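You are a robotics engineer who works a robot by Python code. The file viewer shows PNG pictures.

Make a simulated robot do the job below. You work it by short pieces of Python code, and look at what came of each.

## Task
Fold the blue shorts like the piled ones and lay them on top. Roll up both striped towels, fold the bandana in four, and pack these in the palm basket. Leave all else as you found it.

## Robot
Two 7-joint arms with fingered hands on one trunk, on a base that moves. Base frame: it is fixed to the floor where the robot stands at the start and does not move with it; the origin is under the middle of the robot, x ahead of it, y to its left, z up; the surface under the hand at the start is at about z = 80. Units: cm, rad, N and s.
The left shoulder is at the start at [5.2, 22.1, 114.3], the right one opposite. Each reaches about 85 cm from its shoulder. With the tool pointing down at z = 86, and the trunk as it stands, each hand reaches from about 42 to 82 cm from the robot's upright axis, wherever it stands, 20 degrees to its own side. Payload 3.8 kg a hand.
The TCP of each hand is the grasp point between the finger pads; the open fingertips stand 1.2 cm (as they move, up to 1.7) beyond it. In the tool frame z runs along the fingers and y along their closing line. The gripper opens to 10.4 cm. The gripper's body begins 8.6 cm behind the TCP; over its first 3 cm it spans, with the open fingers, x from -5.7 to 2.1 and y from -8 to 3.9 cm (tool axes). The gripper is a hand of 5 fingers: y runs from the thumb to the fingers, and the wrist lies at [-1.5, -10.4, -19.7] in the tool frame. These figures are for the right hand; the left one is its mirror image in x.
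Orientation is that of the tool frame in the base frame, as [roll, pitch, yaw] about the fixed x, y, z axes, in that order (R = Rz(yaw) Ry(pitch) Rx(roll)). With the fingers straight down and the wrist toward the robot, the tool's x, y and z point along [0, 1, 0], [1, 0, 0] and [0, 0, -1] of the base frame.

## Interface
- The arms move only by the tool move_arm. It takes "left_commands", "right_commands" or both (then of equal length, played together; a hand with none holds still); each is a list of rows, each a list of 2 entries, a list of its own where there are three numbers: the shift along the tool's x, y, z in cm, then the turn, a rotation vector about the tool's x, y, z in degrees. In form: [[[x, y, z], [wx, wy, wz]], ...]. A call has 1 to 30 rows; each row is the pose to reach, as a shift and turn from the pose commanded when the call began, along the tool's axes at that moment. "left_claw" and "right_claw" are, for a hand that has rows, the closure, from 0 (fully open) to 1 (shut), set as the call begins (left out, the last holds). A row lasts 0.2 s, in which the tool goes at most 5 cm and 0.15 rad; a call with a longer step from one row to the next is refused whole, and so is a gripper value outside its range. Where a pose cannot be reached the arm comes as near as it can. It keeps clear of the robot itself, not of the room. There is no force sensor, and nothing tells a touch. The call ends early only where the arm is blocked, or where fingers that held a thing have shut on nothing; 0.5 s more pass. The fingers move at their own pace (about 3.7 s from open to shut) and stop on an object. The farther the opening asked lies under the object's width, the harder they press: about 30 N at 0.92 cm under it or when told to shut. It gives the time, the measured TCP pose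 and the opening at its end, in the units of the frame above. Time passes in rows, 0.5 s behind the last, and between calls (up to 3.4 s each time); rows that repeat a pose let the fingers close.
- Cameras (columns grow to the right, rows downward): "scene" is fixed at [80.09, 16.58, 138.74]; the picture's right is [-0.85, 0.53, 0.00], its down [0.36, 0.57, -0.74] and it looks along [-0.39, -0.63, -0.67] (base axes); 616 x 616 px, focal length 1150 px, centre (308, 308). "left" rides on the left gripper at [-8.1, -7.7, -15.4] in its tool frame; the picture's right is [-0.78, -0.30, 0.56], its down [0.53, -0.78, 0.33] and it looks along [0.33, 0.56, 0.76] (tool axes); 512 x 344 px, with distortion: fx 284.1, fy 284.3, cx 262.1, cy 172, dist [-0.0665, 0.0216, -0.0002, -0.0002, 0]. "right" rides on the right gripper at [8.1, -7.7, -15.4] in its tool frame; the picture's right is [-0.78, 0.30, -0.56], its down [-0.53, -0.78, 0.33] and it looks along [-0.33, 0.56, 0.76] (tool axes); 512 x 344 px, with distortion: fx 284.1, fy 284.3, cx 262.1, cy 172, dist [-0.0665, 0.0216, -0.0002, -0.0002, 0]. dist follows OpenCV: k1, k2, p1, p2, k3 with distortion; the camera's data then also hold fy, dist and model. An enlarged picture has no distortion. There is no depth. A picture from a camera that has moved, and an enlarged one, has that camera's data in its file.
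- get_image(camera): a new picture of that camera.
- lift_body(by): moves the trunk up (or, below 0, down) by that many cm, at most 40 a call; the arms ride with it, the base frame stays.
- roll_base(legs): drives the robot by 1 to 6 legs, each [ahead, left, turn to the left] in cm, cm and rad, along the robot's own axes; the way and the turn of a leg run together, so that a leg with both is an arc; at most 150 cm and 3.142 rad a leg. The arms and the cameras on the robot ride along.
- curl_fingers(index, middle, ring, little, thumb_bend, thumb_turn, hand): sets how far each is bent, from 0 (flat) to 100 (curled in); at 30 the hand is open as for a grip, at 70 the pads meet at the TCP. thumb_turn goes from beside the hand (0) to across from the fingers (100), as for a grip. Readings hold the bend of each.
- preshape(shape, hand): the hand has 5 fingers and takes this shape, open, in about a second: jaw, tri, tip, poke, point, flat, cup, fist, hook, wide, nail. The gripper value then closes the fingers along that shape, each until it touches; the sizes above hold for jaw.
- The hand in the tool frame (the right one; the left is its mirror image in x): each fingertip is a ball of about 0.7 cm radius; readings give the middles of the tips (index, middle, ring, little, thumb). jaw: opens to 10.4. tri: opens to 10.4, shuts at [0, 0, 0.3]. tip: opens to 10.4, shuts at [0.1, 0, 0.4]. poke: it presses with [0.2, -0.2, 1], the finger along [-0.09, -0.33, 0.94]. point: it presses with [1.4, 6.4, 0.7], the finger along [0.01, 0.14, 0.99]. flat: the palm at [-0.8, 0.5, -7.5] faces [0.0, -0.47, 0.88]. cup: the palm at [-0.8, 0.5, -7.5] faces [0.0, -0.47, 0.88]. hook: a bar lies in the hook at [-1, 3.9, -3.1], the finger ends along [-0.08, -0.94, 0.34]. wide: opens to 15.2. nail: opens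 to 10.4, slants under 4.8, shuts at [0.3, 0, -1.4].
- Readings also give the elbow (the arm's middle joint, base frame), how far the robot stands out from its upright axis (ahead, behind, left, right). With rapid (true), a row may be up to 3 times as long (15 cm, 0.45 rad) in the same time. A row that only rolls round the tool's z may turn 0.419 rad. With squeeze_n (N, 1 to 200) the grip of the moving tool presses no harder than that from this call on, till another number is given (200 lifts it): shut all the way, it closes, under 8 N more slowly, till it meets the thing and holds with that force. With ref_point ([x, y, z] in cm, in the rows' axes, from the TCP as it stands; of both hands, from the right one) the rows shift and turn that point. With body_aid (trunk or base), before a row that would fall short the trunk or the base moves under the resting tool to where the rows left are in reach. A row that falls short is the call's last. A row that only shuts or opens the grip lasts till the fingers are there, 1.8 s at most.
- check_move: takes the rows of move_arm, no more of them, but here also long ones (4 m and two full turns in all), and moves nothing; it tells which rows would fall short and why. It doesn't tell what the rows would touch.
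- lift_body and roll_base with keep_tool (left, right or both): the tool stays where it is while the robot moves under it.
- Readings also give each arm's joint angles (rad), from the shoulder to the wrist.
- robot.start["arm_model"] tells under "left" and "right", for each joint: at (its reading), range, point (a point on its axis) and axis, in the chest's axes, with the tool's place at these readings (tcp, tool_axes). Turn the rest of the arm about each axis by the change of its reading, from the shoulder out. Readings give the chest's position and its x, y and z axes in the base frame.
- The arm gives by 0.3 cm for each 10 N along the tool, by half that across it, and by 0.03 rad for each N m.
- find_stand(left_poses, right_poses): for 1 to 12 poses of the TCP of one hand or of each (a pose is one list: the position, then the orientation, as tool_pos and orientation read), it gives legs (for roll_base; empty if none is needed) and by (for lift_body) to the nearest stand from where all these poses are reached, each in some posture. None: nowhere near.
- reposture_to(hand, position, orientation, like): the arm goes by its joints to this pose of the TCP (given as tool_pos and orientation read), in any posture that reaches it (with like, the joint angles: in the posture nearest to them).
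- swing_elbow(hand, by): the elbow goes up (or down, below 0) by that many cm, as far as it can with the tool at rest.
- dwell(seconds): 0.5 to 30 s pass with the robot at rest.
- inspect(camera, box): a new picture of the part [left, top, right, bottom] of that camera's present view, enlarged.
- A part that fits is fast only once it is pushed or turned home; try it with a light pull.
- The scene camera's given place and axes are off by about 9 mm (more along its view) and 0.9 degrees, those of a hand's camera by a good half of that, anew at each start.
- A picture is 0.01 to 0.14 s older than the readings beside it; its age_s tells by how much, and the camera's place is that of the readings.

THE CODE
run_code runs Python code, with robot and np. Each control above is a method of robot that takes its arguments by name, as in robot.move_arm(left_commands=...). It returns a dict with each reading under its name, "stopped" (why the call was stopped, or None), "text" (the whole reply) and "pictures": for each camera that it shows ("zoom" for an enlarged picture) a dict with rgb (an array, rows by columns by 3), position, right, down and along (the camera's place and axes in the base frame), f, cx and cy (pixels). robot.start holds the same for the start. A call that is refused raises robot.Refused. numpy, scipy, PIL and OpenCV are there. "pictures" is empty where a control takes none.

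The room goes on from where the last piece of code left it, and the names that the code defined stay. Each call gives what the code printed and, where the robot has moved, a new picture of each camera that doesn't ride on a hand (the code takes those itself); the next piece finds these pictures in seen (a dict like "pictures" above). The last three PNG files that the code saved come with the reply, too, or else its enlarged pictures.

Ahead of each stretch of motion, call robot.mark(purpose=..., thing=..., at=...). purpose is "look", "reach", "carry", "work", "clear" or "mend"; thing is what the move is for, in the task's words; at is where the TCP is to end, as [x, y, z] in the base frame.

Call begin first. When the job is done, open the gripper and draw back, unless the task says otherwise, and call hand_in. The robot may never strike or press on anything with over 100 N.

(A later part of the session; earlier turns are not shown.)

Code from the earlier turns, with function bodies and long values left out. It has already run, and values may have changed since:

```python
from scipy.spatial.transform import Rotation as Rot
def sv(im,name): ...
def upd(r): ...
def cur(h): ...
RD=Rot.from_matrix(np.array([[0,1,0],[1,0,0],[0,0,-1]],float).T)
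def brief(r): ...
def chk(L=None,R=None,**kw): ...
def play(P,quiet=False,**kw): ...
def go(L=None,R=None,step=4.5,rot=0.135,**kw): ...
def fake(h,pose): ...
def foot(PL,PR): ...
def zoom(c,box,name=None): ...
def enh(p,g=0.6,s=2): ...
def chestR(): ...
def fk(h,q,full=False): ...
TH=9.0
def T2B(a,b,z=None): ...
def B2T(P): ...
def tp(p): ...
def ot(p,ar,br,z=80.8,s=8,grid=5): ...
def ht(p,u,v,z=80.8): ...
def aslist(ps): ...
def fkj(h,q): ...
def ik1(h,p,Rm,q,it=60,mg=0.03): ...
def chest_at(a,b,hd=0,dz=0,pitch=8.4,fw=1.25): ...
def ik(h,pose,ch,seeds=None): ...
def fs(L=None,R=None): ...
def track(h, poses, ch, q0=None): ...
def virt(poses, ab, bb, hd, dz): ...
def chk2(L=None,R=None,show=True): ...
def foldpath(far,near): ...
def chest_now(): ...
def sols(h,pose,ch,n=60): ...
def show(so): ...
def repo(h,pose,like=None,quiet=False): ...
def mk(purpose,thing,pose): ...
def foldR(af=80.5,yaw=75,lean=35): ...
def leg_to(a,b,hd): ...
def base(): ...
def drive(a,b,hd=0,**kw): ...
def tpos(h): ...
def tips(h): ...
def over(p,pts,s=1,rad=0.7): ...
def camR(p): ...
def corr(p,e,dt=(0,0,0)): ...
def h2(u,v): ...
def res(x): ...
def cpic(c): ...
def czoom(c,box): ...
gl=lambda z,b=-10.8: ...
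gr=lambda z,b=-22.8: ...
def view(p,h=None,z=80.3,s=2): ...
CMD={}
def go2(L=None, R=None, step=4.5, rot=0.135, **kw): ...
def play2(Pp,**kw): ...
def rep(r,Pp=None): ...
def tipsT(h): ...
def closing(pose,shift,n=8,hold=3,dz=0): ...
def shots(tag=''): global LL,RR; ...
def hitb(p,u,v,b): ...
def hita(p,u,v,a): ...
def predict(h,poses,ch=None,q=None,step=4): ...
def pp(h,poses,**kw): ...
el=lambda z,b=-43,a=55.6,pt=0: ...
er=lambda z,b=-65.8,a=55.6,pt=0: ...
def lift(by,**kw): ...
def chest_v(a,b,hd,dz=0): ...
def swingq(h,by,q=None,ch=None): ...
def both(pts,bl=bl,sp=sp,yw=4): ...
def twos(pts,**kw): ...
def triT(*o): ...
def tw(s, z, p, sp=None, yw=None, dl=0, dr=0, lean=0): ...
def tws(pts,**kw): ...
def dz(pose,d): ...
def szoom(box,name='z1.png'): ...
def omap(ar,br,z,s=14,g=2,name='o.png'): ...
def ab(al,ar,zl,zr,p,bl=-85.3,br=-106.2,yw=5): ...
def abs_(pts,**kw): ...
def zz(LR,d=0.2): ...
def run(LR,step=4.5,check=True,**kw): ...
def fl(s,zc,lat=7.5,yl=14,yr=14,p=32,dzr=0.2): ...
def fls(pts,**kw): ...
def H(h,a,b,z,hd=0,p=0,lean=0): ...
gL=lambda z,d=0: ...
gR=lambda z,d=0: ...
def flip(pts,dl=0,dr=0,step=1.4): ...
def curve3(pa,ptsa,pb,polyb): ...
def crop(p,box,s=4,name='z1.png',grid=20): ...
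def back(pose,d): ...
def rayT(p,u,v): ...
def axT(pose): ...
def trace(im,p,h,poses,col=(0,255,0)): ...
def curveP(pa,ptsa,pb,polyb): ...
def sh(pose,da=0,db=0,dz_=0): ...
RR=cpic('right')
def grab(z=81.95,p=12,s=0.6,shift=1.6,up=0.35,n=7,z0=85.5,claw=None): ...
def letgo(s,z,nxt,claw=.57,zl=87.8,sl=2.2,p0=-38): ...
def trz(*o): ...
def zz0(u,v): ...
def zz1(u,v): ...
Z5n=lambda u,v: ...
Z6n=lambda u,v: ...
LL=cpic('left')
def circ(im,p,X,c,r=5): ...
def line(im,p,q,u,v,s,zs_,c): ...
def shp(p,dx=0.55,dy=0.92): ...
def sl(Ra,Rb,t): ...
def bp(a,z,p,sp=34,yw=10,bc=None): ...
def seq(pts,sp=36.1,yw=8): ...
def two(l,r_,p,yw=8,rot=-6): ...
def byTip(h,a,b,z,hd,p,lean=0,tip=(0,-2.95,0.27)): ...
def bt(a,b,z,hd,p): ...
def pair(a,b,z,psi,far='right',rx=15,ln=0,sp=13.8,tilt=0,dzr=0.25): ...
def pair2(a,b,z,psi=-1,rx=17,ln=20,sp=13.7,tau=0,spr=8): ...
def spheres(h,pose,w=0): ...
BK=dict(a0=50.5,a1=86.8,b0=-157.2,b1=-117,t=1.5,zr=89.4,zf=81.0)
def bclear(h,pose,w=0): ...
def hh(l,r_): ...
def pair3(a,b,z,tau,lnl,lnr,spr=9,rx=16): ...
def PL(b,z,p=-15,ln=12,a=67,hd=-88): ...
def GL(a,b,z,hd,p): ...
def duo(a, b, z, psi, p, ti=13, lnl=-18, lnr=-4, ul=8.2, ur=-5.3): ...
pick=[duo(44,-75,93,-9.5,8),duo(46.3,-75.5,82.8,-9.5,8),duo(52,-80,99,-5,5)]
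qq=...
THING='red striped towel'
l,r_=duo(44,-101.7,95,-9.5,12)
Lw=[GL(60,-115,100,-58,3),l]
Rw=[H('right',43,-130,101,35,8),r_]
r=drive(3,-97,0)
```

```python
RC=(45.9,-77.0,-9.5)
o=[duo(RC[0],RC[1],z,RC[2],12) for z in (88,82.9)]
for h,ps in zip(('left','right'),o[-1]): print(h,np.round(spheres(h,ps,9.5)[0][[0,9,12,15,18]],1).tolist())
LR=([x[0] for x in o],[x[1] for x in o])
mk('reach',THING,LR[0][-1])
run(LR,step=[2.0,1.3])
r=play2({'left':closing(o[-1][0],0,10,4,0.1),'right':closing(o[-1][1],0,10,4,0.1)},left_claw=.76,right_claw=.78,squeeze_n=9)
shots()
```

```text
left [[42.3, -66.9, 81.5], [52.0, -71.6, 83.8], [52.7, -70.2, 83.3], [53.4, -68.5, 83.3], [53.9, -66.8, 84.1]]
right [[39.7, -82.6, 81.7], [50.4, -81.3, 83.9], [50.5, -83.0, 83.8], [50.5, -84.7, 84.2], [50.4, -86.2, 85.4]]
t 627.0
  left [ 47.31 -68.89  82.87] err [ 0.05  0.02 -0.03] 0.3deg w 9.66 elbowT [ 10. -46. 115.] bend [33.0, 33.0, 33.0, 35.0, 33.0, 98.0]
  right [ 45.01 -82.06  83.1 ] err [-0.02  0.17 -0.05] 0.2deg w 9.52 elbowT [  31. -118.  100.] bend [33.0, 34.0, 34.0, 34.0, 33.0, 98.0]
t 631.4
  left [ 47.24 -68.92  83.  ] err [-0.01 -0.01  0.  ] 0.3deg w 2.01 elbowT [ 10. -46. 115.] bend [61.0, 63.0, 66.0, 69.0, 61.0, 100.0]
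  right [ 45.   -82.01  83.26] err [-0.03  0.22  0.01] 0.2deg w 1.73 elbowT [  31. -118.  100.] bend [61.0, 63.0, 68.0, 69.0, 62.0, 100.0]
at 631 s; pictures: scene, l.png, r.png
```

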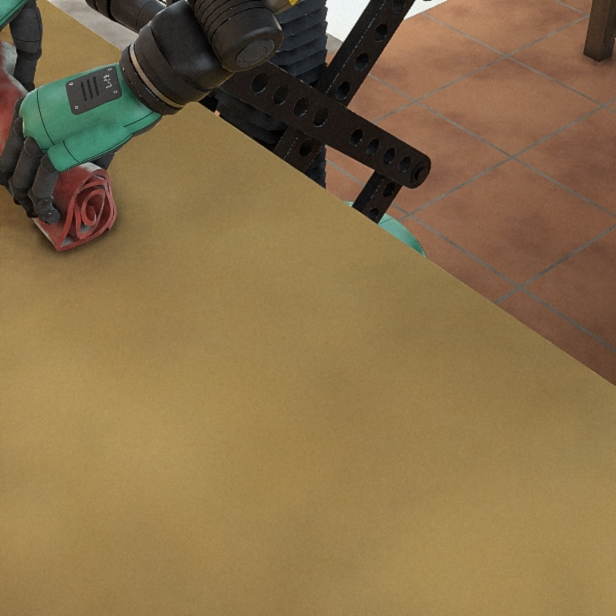

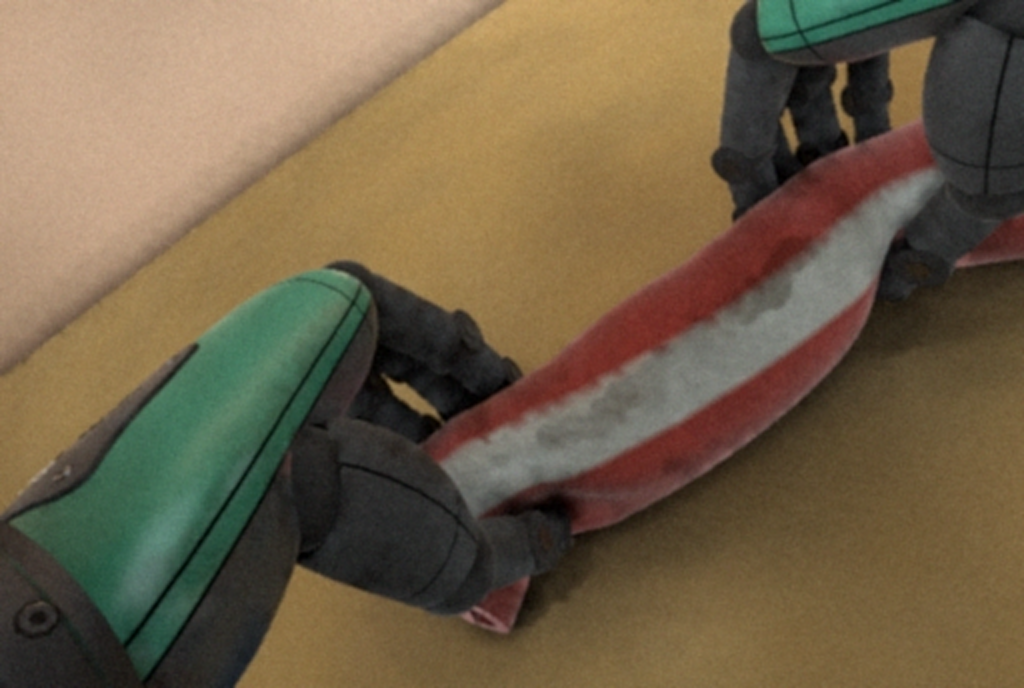

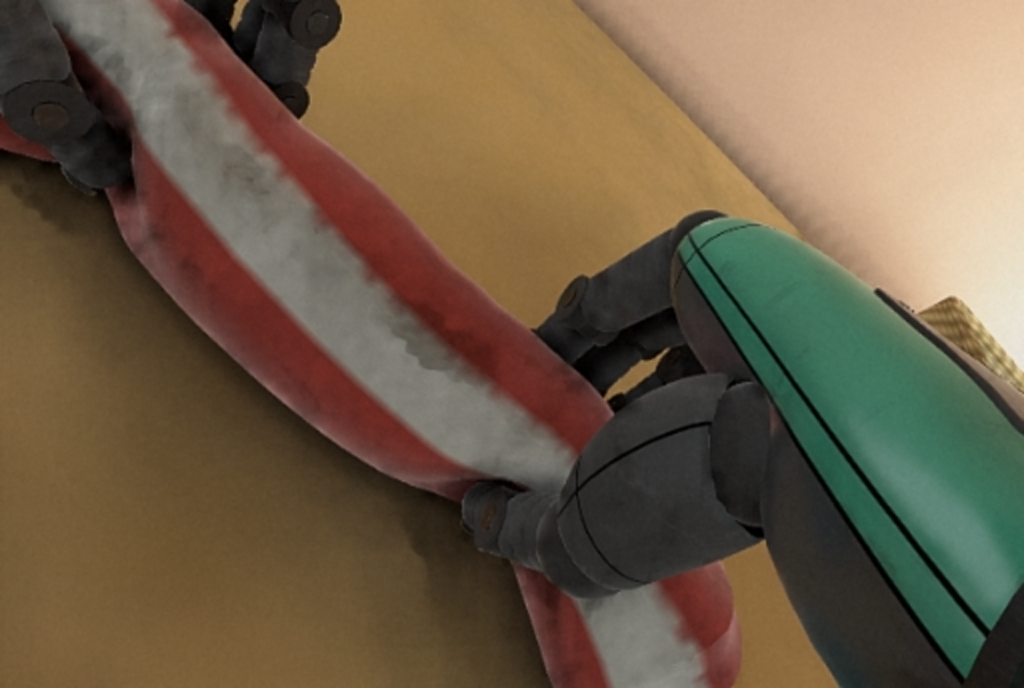

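```python
o=[duo(45.9,-77,85,-9.5,12),duo(48,-78.5,91,-8,11),duo(56,-90,98,-3,12),duo(63,-99,99,0,14)]
LR=([x[0] for x in o],[x[1] for x in o])
mk('carry',THING,T2B(79,-141,84.5))
r=run((LR[0][:2],LR[1][:2]),step=[0.6,1.6],rot=0.07,left_claw=.8,right_claw=.81,squeeze_n=9)
shots()
```

```text
t 633.7
  left [ 49.13 -70.36  90.96] err [-0.01  0.02 -0.04] 0.2deg w 2.11 elbowT [ 10. -46. 116.] bend [62.0, 62.0, 61.0, 62.0, 62.0, 100.0]
  right [ 47.27 -83.56  91.25] err [0.01 0.18 0.  ] 0.4deg w 2.07 elbowT [  33. -119.  103.] bend [62.0, 63.0, 62.0, 62.0, 62.0, 100.0]
at 634 s; pictures: scene, l.png, r.png
```

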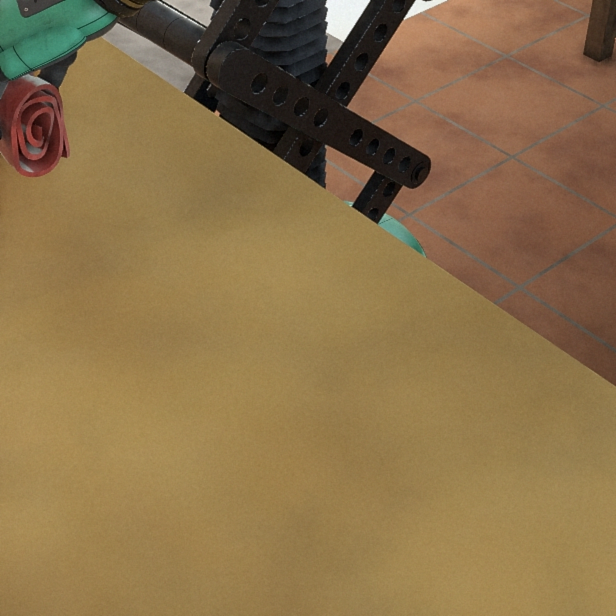

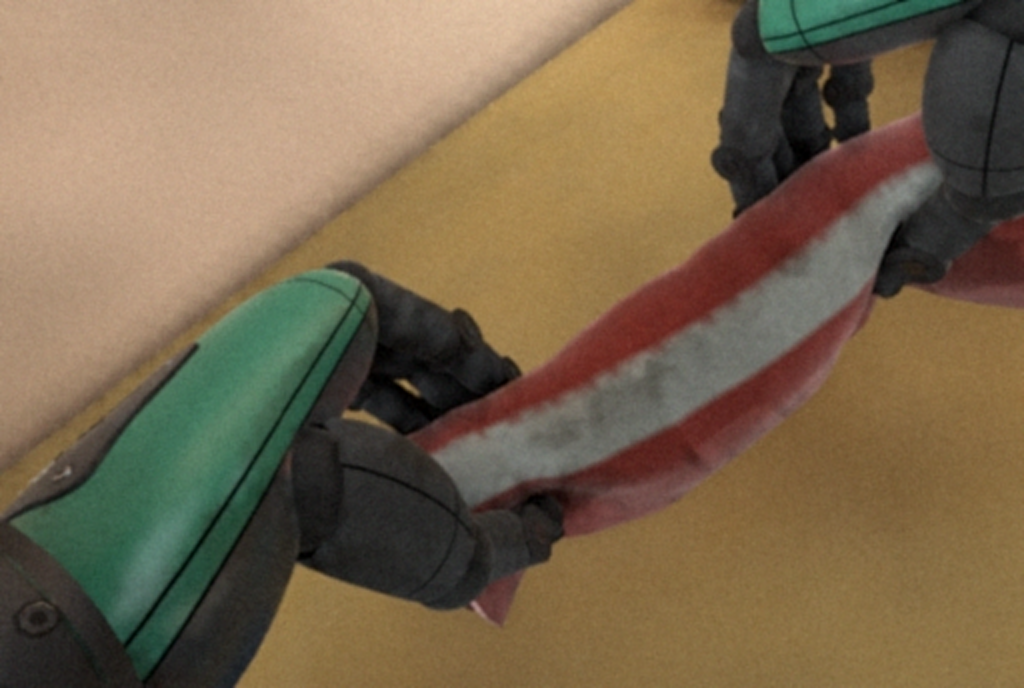

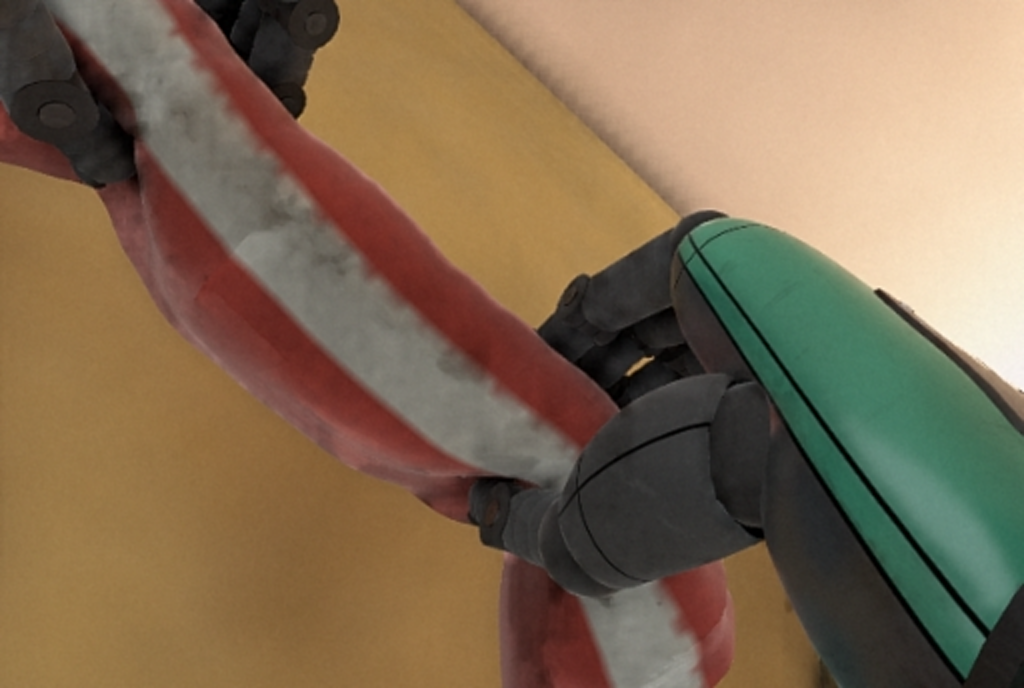

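```python
zs=szoom([0,50,140,200],'z1.png')
S=cpic('scene')
print('end',[hitb(shp(S,0,0),*uv,-64.5).tolist() for uv in [(35,77),(30,176),(68,157),(0,130),(66,120)]], tpos('left'))
r=run((LR[0][2:],LR[1][2:]),step=2.4,rot=0.07)
r=drive(3.5,-137.5,0); CMD.clear(); rep(r)
shots()
```

```text
end [[48.1, -64.5, 94.5], [49.9, -64.5, 86.5], [46.5, -64.5, 86.7], [51.6, -64.5, 91.4], [46.1, -64.5, 90.0]] [ 49.13 -70.36  90.96]
t 637.6
  left [ 63.08 -90.89  98.96] err [ 0.08 -0.09 -0.04] 0.3deg w 2.07 elbowT [ 29. -56. 113.] bend [62.0, 62.0, 63.0, 62.0, 62.0, 100.0]
  right [  63.05 -104.2    99.2 ] err [ 0.05  0.1  -0.05] 0.3deg w 1.96 elbowT [  31. -135.  108.] bend [62.0, 62.0, 62.0, 62.0, 62.0, 100.0]
leg [  0.6  -40.07   0.  ] -> base (np.float64(3.68), np.float64(-138.01), np.float64(0.22)) t 649.3 stopped None
t 649.3
  left [  63.97 -131.5    98.97]  w 1.96 elbowT [ 30. -97. 113.] bend [61.0, 63.0, 66.0, 67.0, 61.0, 100.0]
  right [  64.02 -144.81   99.21]  w 1.94 elbowT [  32. -176.  108.] bend [63.0, 62.0, 62.0, 62.0, 63.0, 100.0]
at 649 s; pictures: scene, z1.png, l.png, r.png
```

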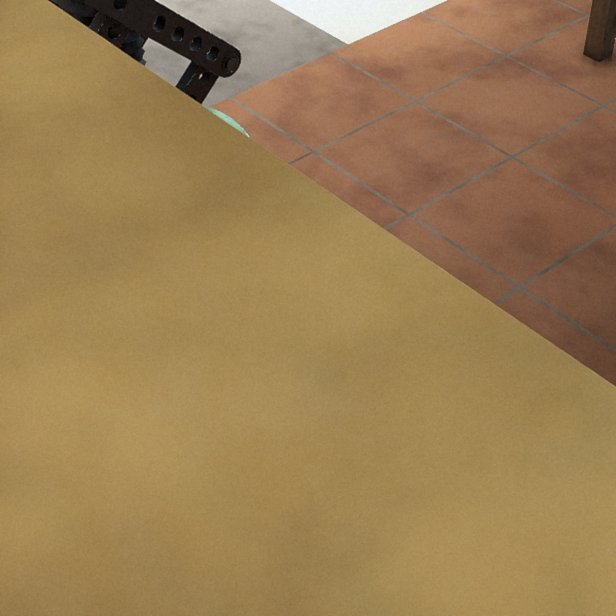

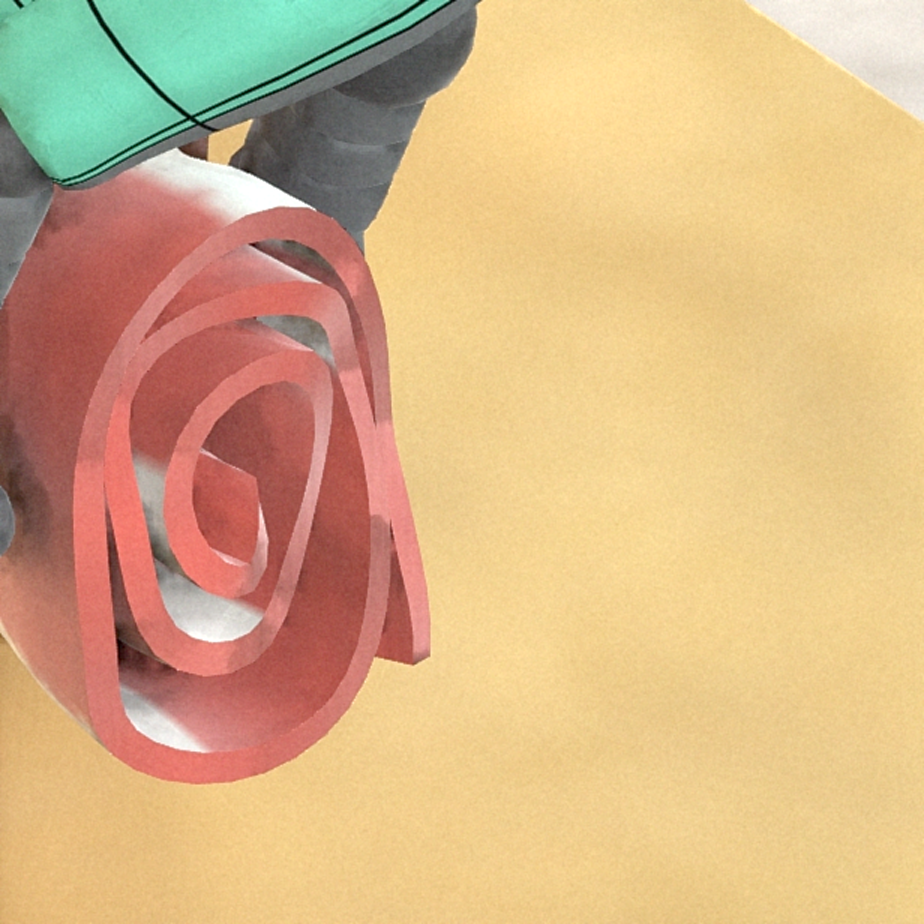

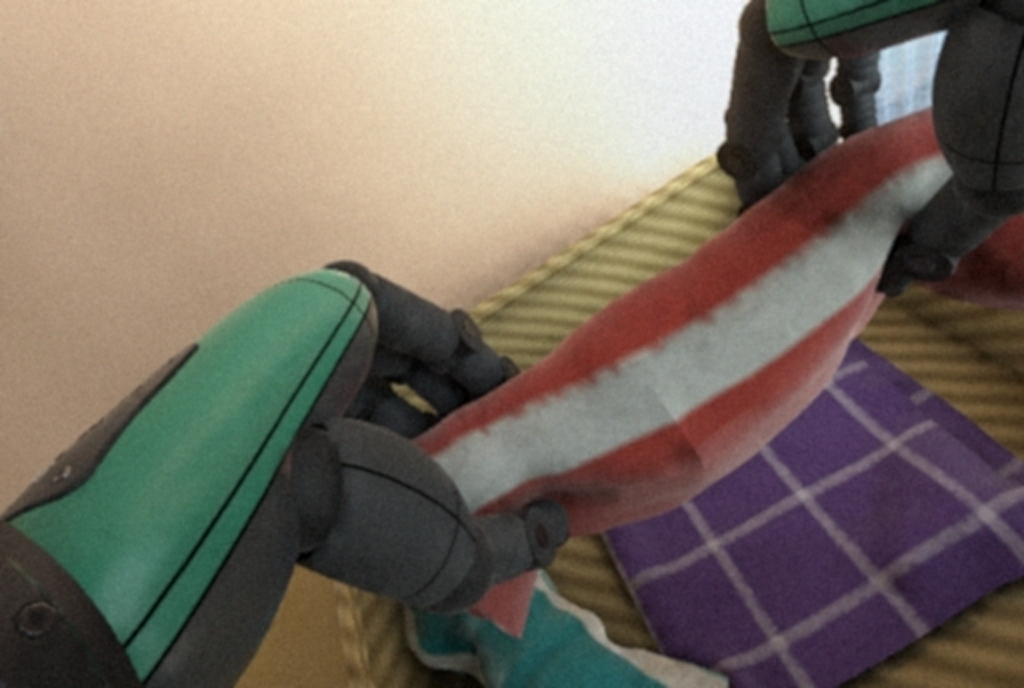

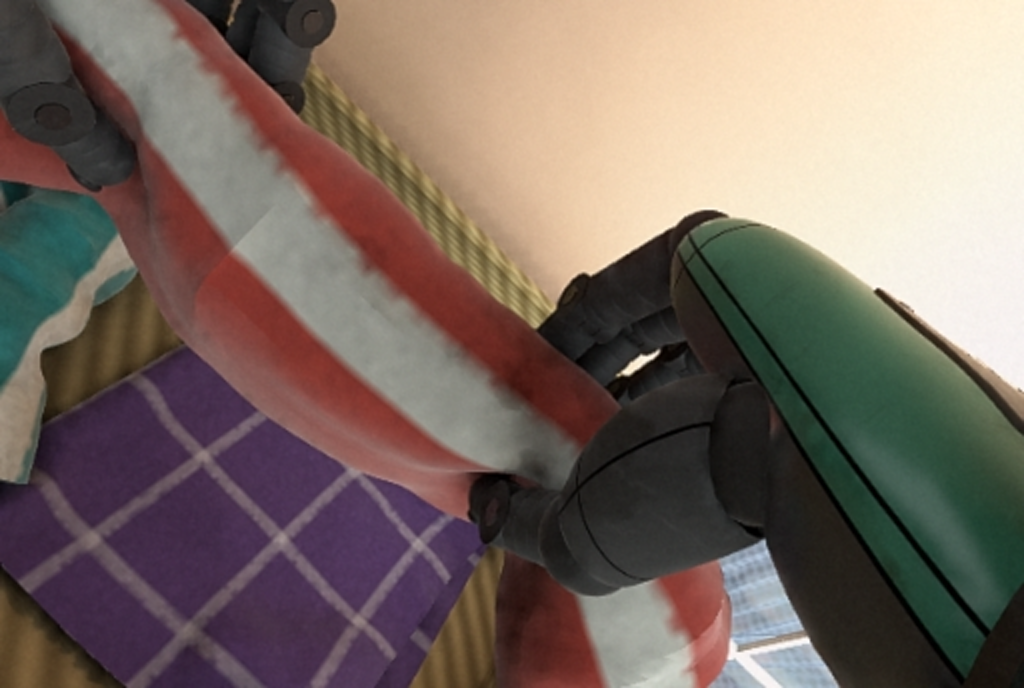

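```python
shots()
print('far rim outer L',[ht(LL,*h2(*uv),89.3).tolist() for uv in [(480,305),(600,230),(715,157)]],'R',[ht(RR,*h2(*uv),89.3).tolist() for uv in [(315,65),(430,182),(550,303)]])
print('left rim L',[ht(LL,*h2(*uv),89.3).tolist() for uv in [(337,595),(347,680),(360,600)]])
print('bandana L',[ht(LL,*h2(*uv),81.8).tolist() for uv in [(857,341),(607,535),(660,650),(1015,460)]],'R',[ht(RR,*h2(*uv),81.8).tolist() for uv in [(185,347),(487,548),(2,565)]])
print('teal R',[ht(RR,*h2(*uv),83).tolist() for uv in [(137,272),(28,482),(40,335)]],'L',[ht(LL,*h2(*uv),83.5).tolist() for uv in [(542,572),(610,645),(728,680)]])
sv(np.hstack([ot(LL,(48,92),(-160,-114),81.8,15,2),ot(RR,(48,92),(-160,-114),81.8,15,2)]),'o.png')
```

```text
far rim outer L [[86.5, -133.8, 89.3], [85.8, -144.3, 89.3], [85.3, -154.6, 89.3]] R [[87.8, -122.0, 89.3], [87.0, -133.4, 89.3], [86.4, -145.6, 89.3]]
left rim L [[71.7, -118.2, 89.3], [67.0, -117.8, 89.3], [70.6, -119.4, 89.3]]
bandana L [[70.4, -152.4, 81.8], [69.6, -132.1, 81.8], [62.5, -131.1, 81.8], [59.7, -151.6, 81.8]] R [[69.5, -131.1, 81.8], [72.2, -152.4, 81.8], [57.1, -134.1, 81.8]]
teal R [[70.3, -126.7, 83.0], [59.5, -132.4, 83.0], [64.4, -127.2, 83.0]] L [[69.2, -127.8, 83.5], [63.6, -129.2, 83.5], [59.2, -133.1, 83.5]]
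at 649 s; pictures: l.png, r.png, o.png
```

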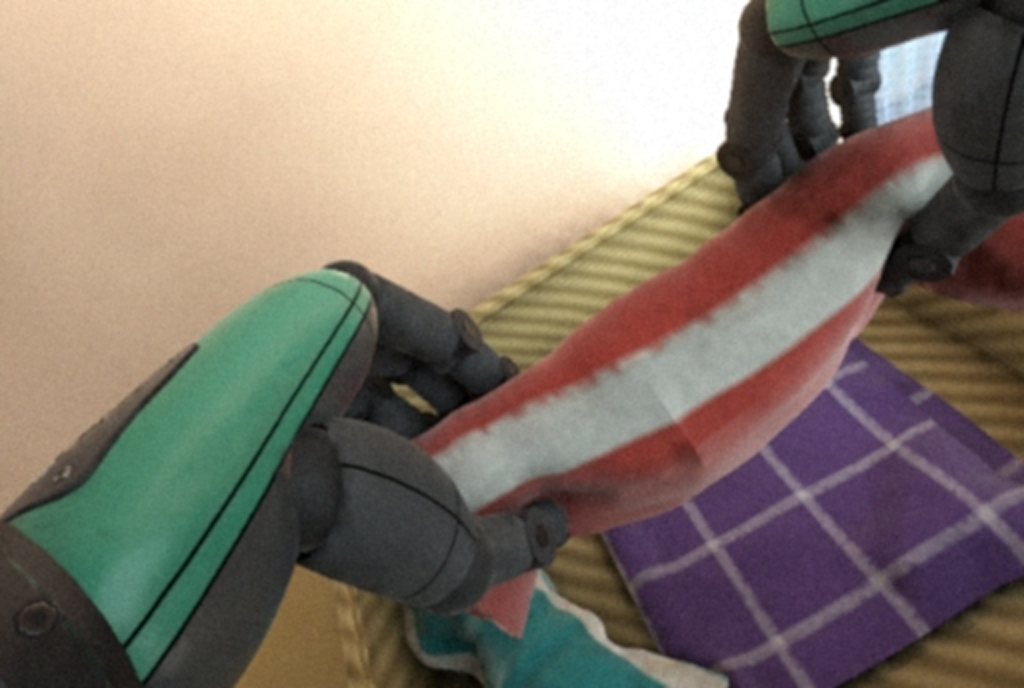

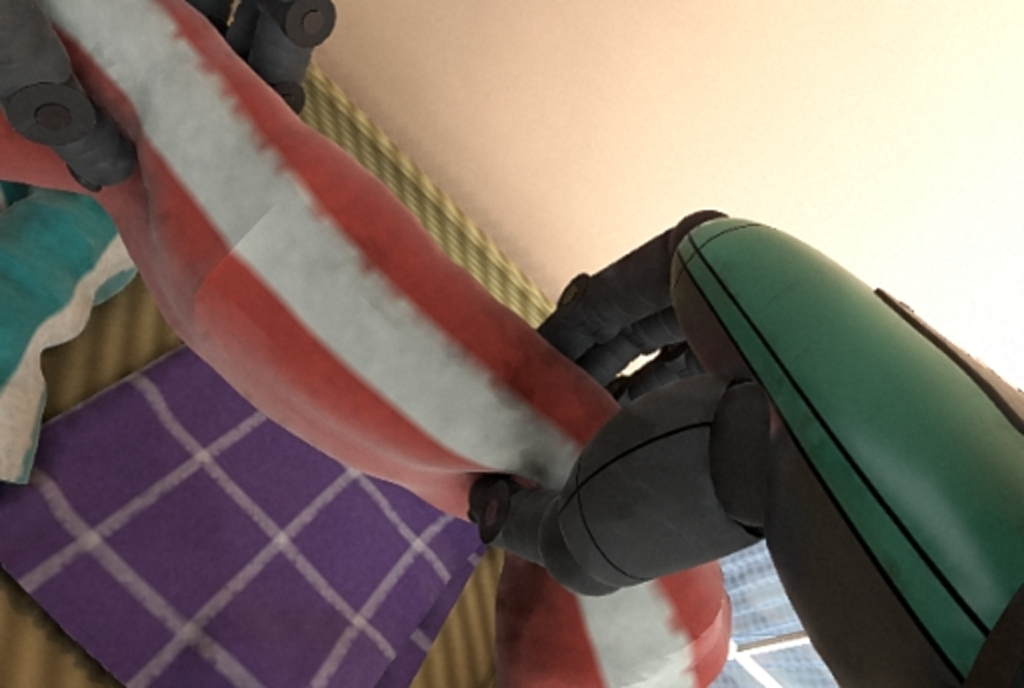

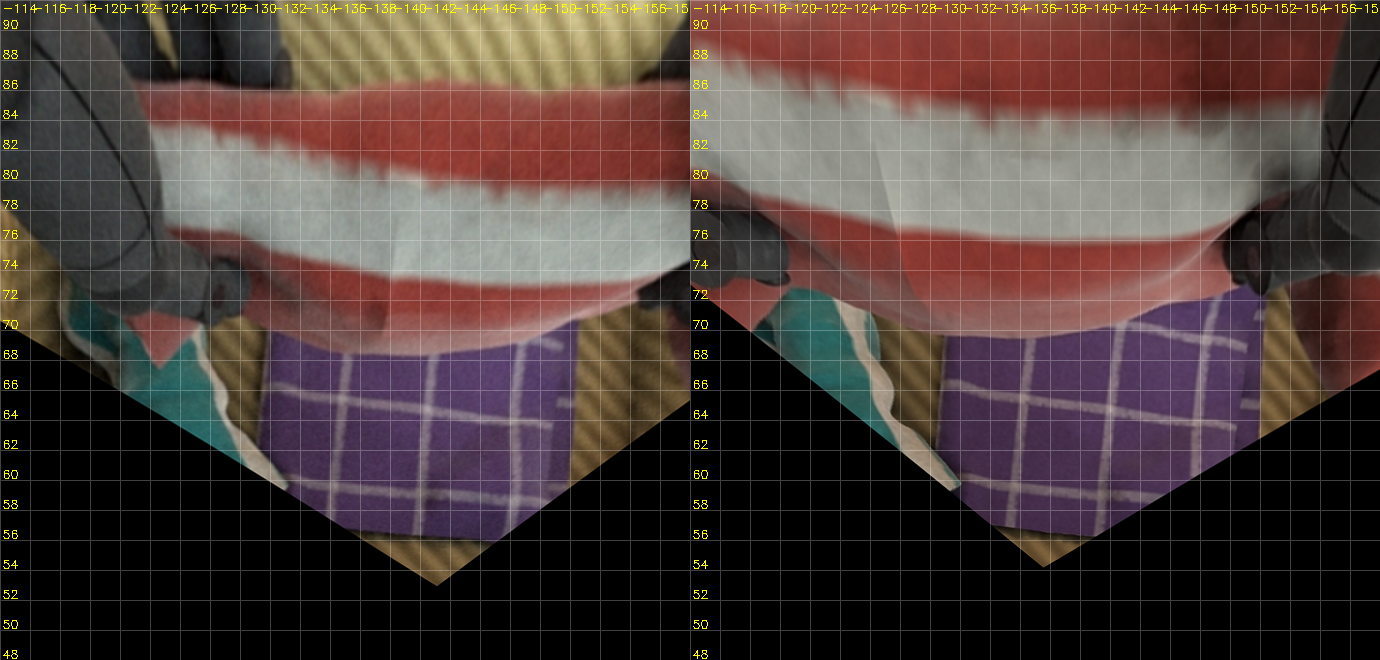

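```python
BK.update(a1=86.4,b0=-157.5)
PD=[duo(74,-140.3,97,-2,19),duo(80,-140.6,92,-2.5,23),duo(80.3,-140.6,86.5,-2.5,24),duo(79.7,-140.6,84.6,-2.5,24)]
PR=[duo(79.0,-140.6,85.4,-2.5,22),duo(76,-140.4,88.5,-2.5,20),duo(68,-139.5,98,-2,12)]
for (l,r_),w in zip(PD+PR,[2,2,2,2,6.8,6.8,6.8]): print(B2T(l[0]).round(1),bclear('left',l,w),bclear('right',r_,w))
chk2([x[0] for x in PD+PR],[x[1] for x in PD+PR])
for k,h in enumerate(('left','right')): print(h,[(q[[3,5]].tolist(),e.astype(int).tolist(),bool(ok)) for q,e,ok in predict(h,[x[k] for x in PD+PR])])
```

```text
[  74.3 -132.1   97. ] ((10.2, 'far', 15), 95.3) ((10.7, 'right', 15), 95.5)
[  80.4 -132.4   92. ] ((2.5, 'far', 15), 90.2) ((3.7, 'far', 12), 90.4)
[  80.7 -132.4   86.5] ((-0.4, 'far', 19), 84.7) ((1.6, 'far', 19), 84.9)
[  80.1 -132.4   84.6] ((-0.0, 'far', 19), 82.8) ((1.5, 'far', 19), 83.0)
[  79.4 -132.4   85.4] ((-0.7, 'far', 19), 82.7) ((1.0, 'far', 15), 83.0)
[  76.4 -132.2   88.5] ((2.9, 'far', 18), 86.0) ((4.0, 'far', 15), 86.2)
[  68.3 -131.3   98. ] ((12.6, 'left', 18), 96.0) ((12.1, 'right', 0), 96.3)
every row is in reach
left [([1.31, -0.61], [34, -103, 112], True), ([0.87, -0.4], [36, -109, 110], True), ([0.72, -0.29], [36, -111, 107], True), ([0.72, -0.26], [35, -111, 106], True), ([0.78, -0.31], [35, -110, 107], True), ([1.09, -0.41], [35, -105, 109], True), ([1.55, -0.76], [32, -99, 113], True)]
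right [([1.42, -0.98], [34, -172, 108], True), ([1.07, -0.72], [35, -168, 107], True), ([0.96, -0.59], [35, -166, 105], True), ([0.96, -0.57], [34, -166, 104], True), ([1.01, -0.63], [34, -167, 104], True), ([1.24, -0.79], [34, -170, 105], True), ([1.63, -1.19], [33, -174, 108], True)]
at 649 s; pictures: scene
```

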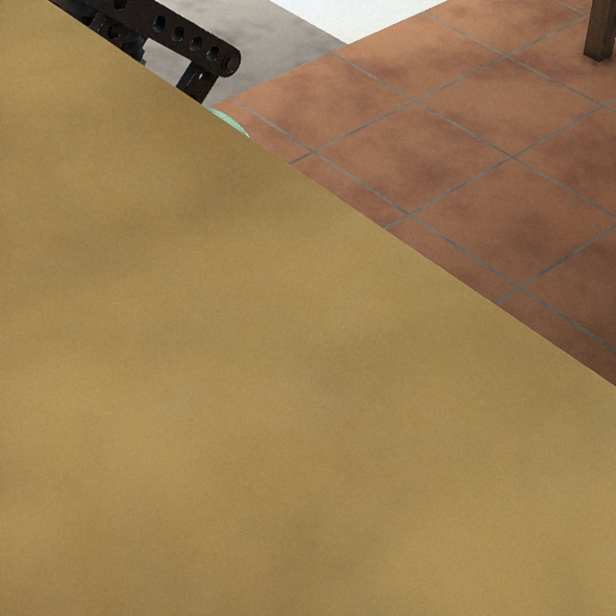

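```python
PD=[duo(74,-140.3,97,-1.5,19),duo(79.3,-140.5,92,-1.5,23),duo(79.7,-140.5,87,-1.5,24)]
LR=([x[0] for x in PD],[x[1] for x in PD])
r=run(LR,step=[2.4,2.0,1.2],rot=0.07)
shots()
```

```text
t 652.8
  left [  79.93 -132.46   86.98] err [ 0.02 -0.15 -0.02] 0.2deg w 1.97 elbowT [  36. -110.  107.] bend [60.0, 62.0, 66.0, 67.0, 61.0, 100.0]
  right [  79.55 -145.78   87.22] err [-0.01  0.02 -0.03] 0.2deg w 2.21 elbowT [  34. -167.  104.] bend [63.0, 63.0, 62.0, 62.0, 61.0, 100.0]
at 653 s; pictures: scene, l.png, r.png
```

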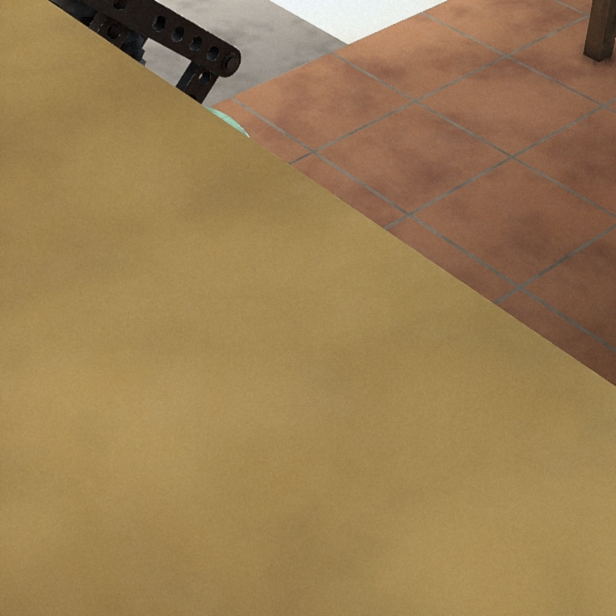

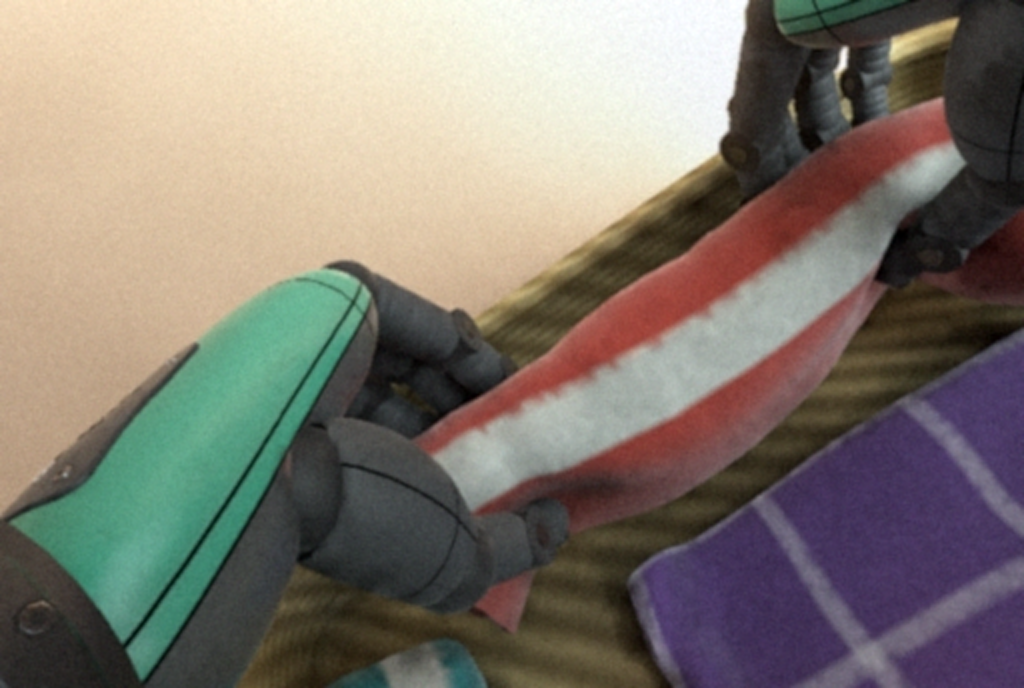

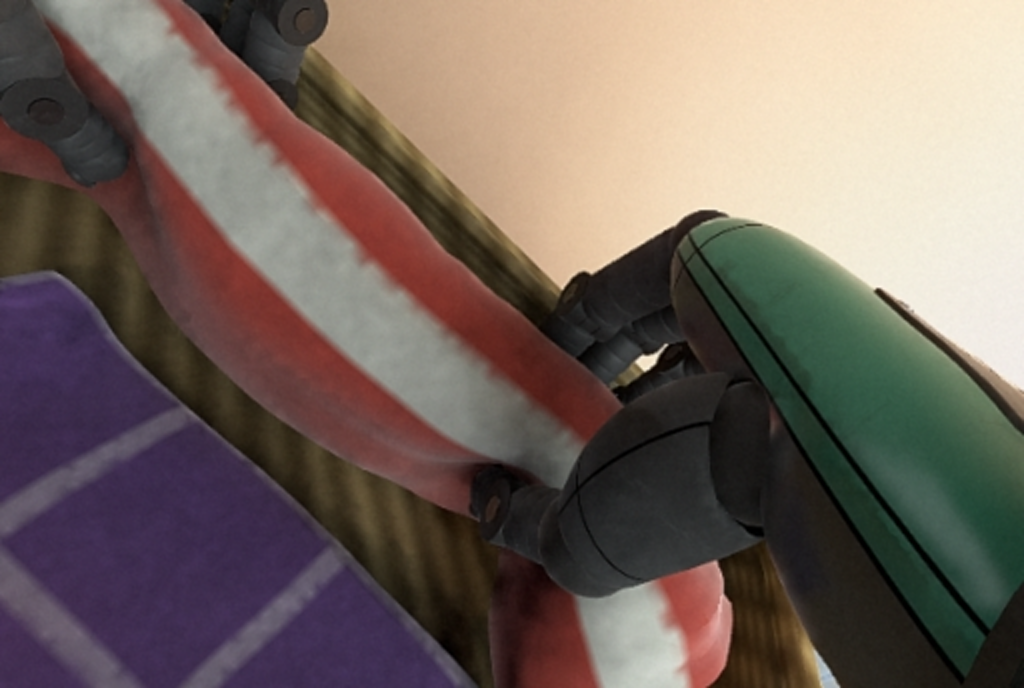

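```python
PS=[duo(79.6,-140.5,85.7,-1.5,24),duo(78.6,-140.5,84.4,-1.5,24)]
PR=[duo(78.2,-140.5,85.5,-1.5,21),duo(76.2,-140.4,88.3,-1.5,19),duo(70,-139.8,97,-1.5,12)]
for (l,r_),w in zip(PS+PR,[2,2,6.8,6.8,6.8]): print(bclear('left',l,w),bclear('right',r_,w))
run(([x[0] for x in PS],[x[1] for x in PS]),step=0.5)
mk('clear',THING,PR[-1][0])
r=run(([x[0] for x in PR],[x[1] for x in PR]),step=[0.14,0.8,2.0],rot=0.07,left_claw=.33,right_claw=.35)
shots()
```

```text
((0.3, 'far', 19), 83.9) ((1.7, 'far', 19), 84.1)
((1.3, 'far', 19), 82.6) ((2.5, 'far', 19), 82.8)
((0.2, 'far', 19), 82.9) ((1.6, 'far', 19), 83.2)
((2.8, 'far', 18), 85.8) ((3.6, 'far', 15), 86.1)
((11.8, 'far', 15), 95.0) ((11.3, 'right', 0), 95.3)
t 655.0
  left [  78.87 -132.37   84.39] err [ 0.06 -0.07 -0.01] 0.2deg w 1.97 elbowT [  35. -109.  106.] bend [60.0, 62.0, 66.0, 67.0, 61.0, 100.0]
  right [  78.48 -145.79   84.69] err [0.02 0.01 0.04] 0.2deg w 1.77 elbowT [  34. -167.  103.] bend [61.0, 63.0, 67.0, 68.0, 63.0, 100.0]
t 659.7
  left [  70.23 -131.64   96.96] err [ 0.02 -0.03 -0.04] 0.1deg w 6.65 elbowT [  33. -101.  113.] bend [43.0, 44.0, 43.0, 43.0, 46.0, 99.0]
  right [  69.83 -145.21   97.27] err [-0.03 -0.11  0.02] 0.2deg w 6.61 elbowT [  34. -173.  108.] bend [44.0, 44.0, 44.0, 44.0, 45.0, 99.0]
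at 660 s; pictures: scene, l.png, r.png
```

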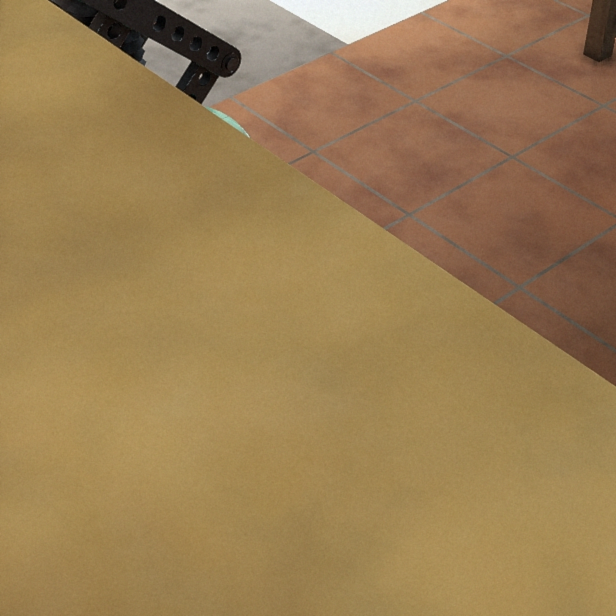

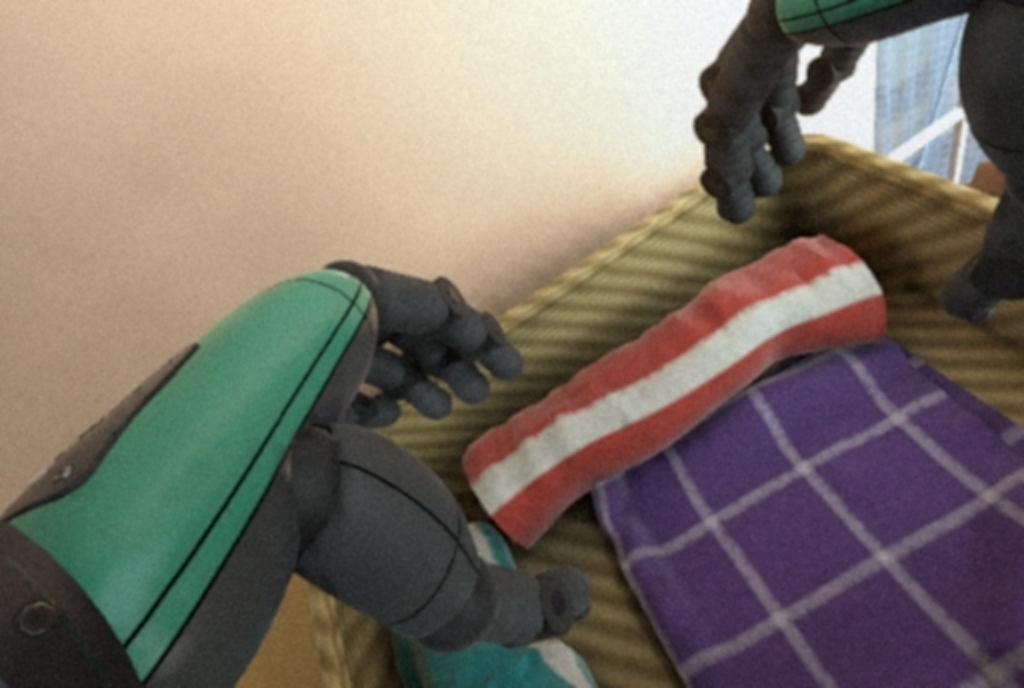

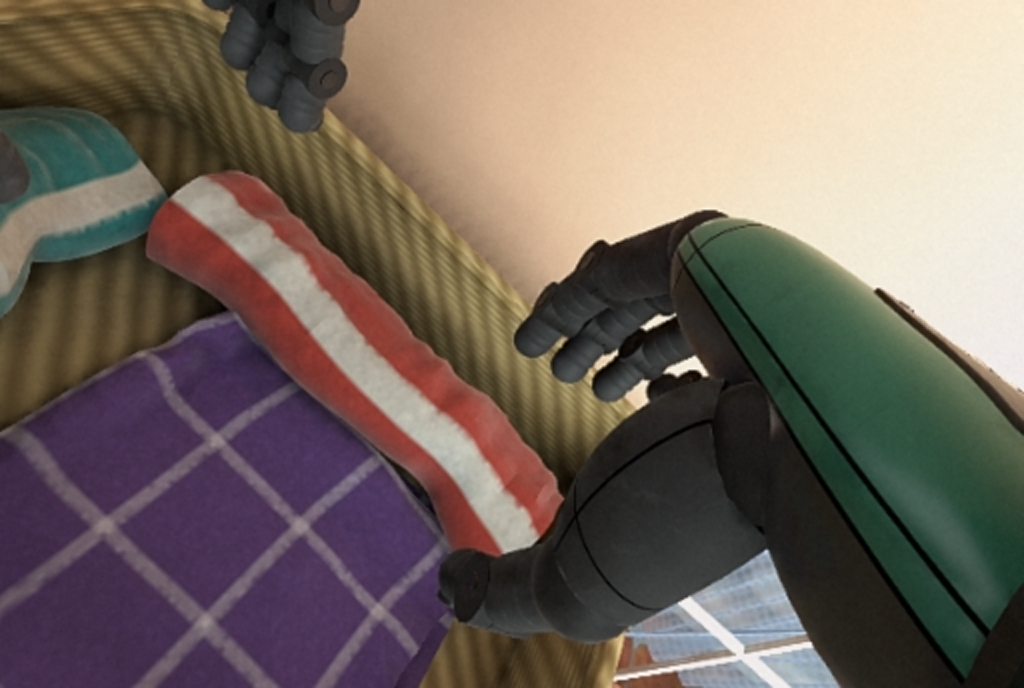

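```python
l=H('left',56,-112,106,-25,0,0); r_=H('right',50,-151,106,28,0,0)
mk('clear',THING,l)
r=run(([l],[r_]),step=3.0,rot=0.1)
shots()
sv(np.hstack([ot(LL,(46,92),(-162,-112),83,14,2),ot(RR,(46,92),(-162,-112),83,14,2)]),'o.png')
```

```text
t 662.6
  left [  56.04 -112.08  106.  ] err [ 0.04 -0.08  0.  ] 0.2deg w 6.65 elbowT [ 20. -89. 117.] bend [43.0, 44.0, 43.0, 43.0, 46.0, 99.0]
  right [  49.95 -151.05  106.06] err [-0.05 -0.05  0.06] 0.4deg w 6.61 elbowT [  26. -183.  112.] bend [44.0, 44.0, 44.0, 44.0, 45.0, 99.0]
at 663 s; pictures: scene, l.png, r.png, o.png
```

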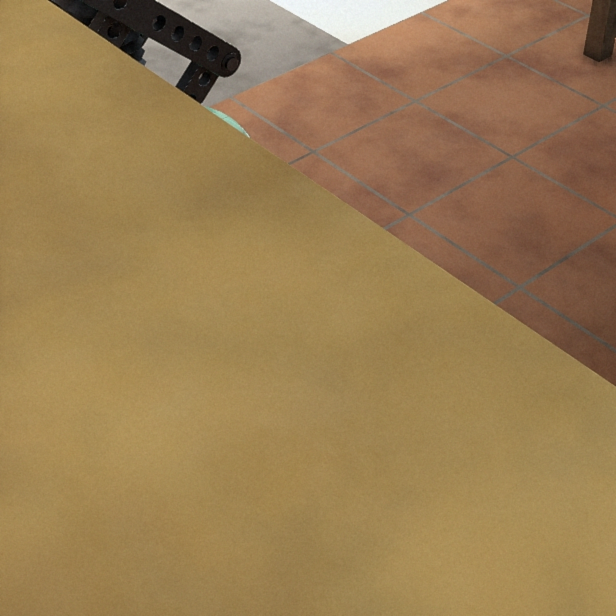

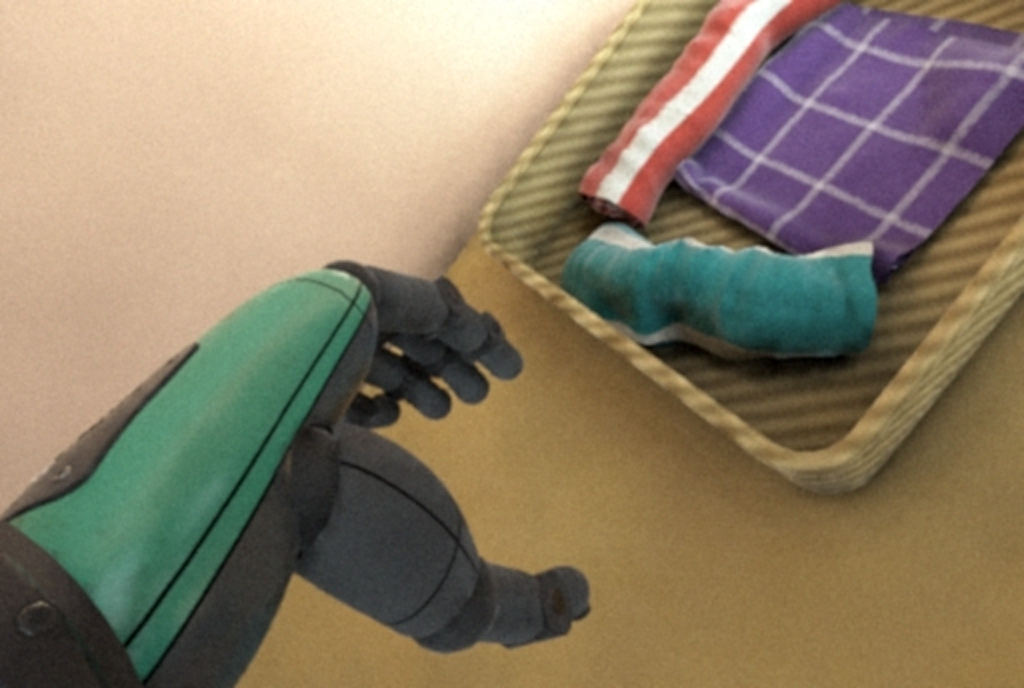

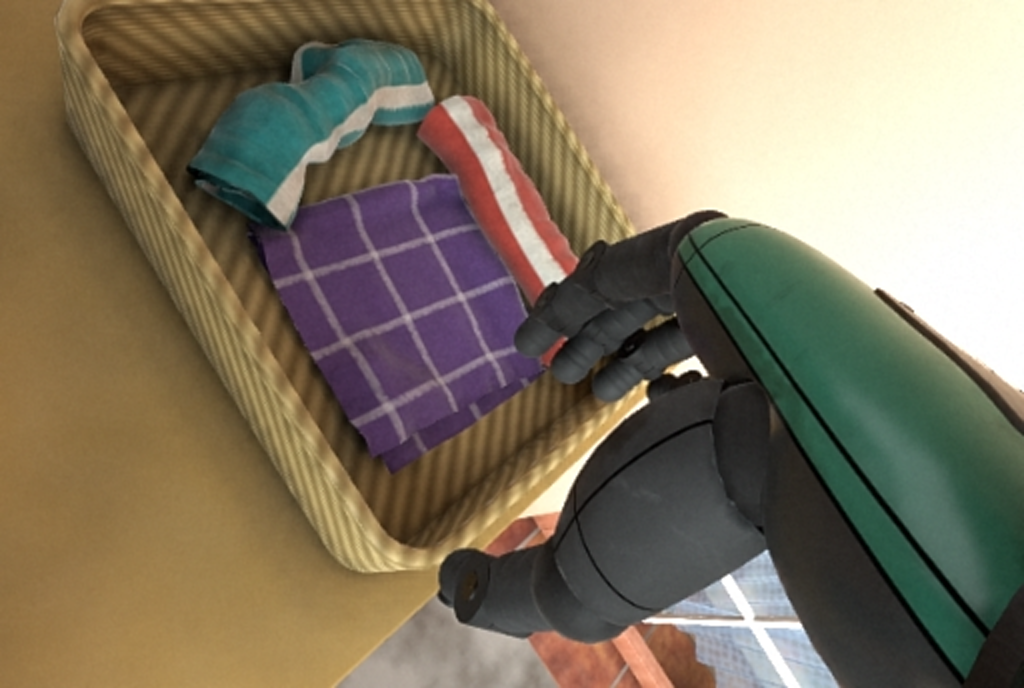

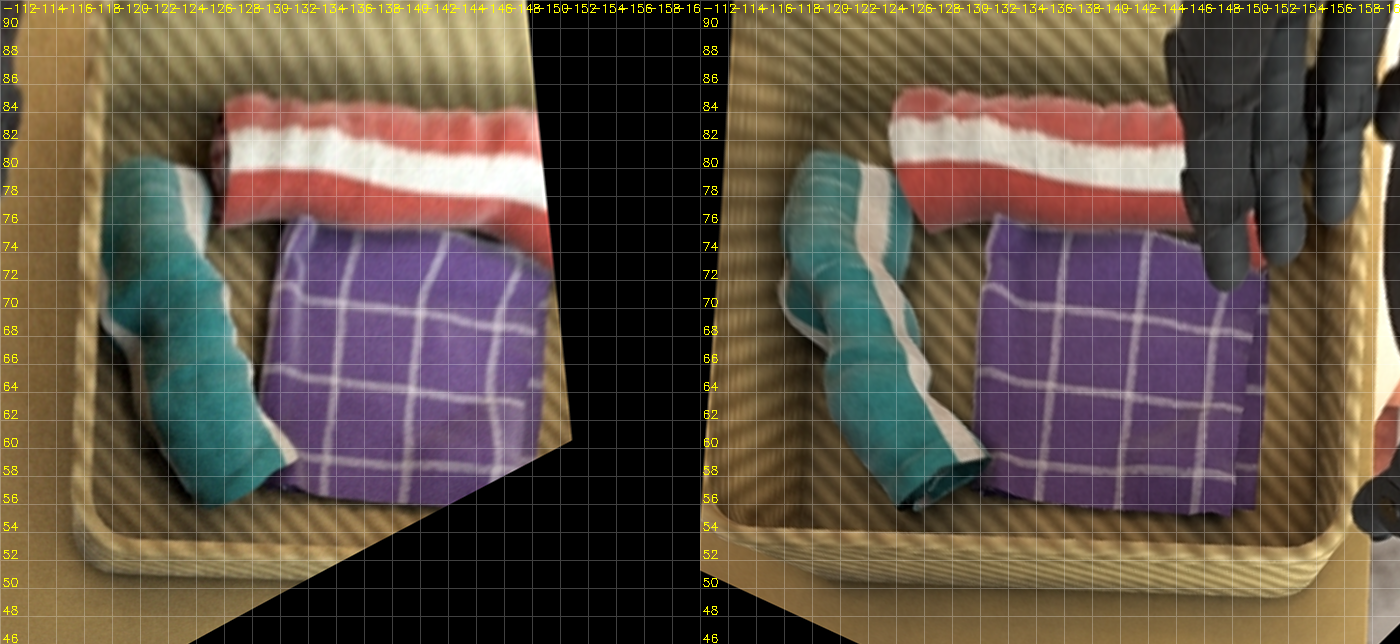

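```python
zr=czoom('right',[80,5,240,125]); sv(enh(zr,0.6,2),'z2.png')
zl=czoom('left',[270,80,450,200]); sv(enh(zl,0.65,2),'z3.png')
zr2=czoom('right',[88,70,158,122]); sv(enh(zr2,0.4,2),'z1.png')
```

```text
at 663 s; pictures: z2.png, z3.png, z1.png
```

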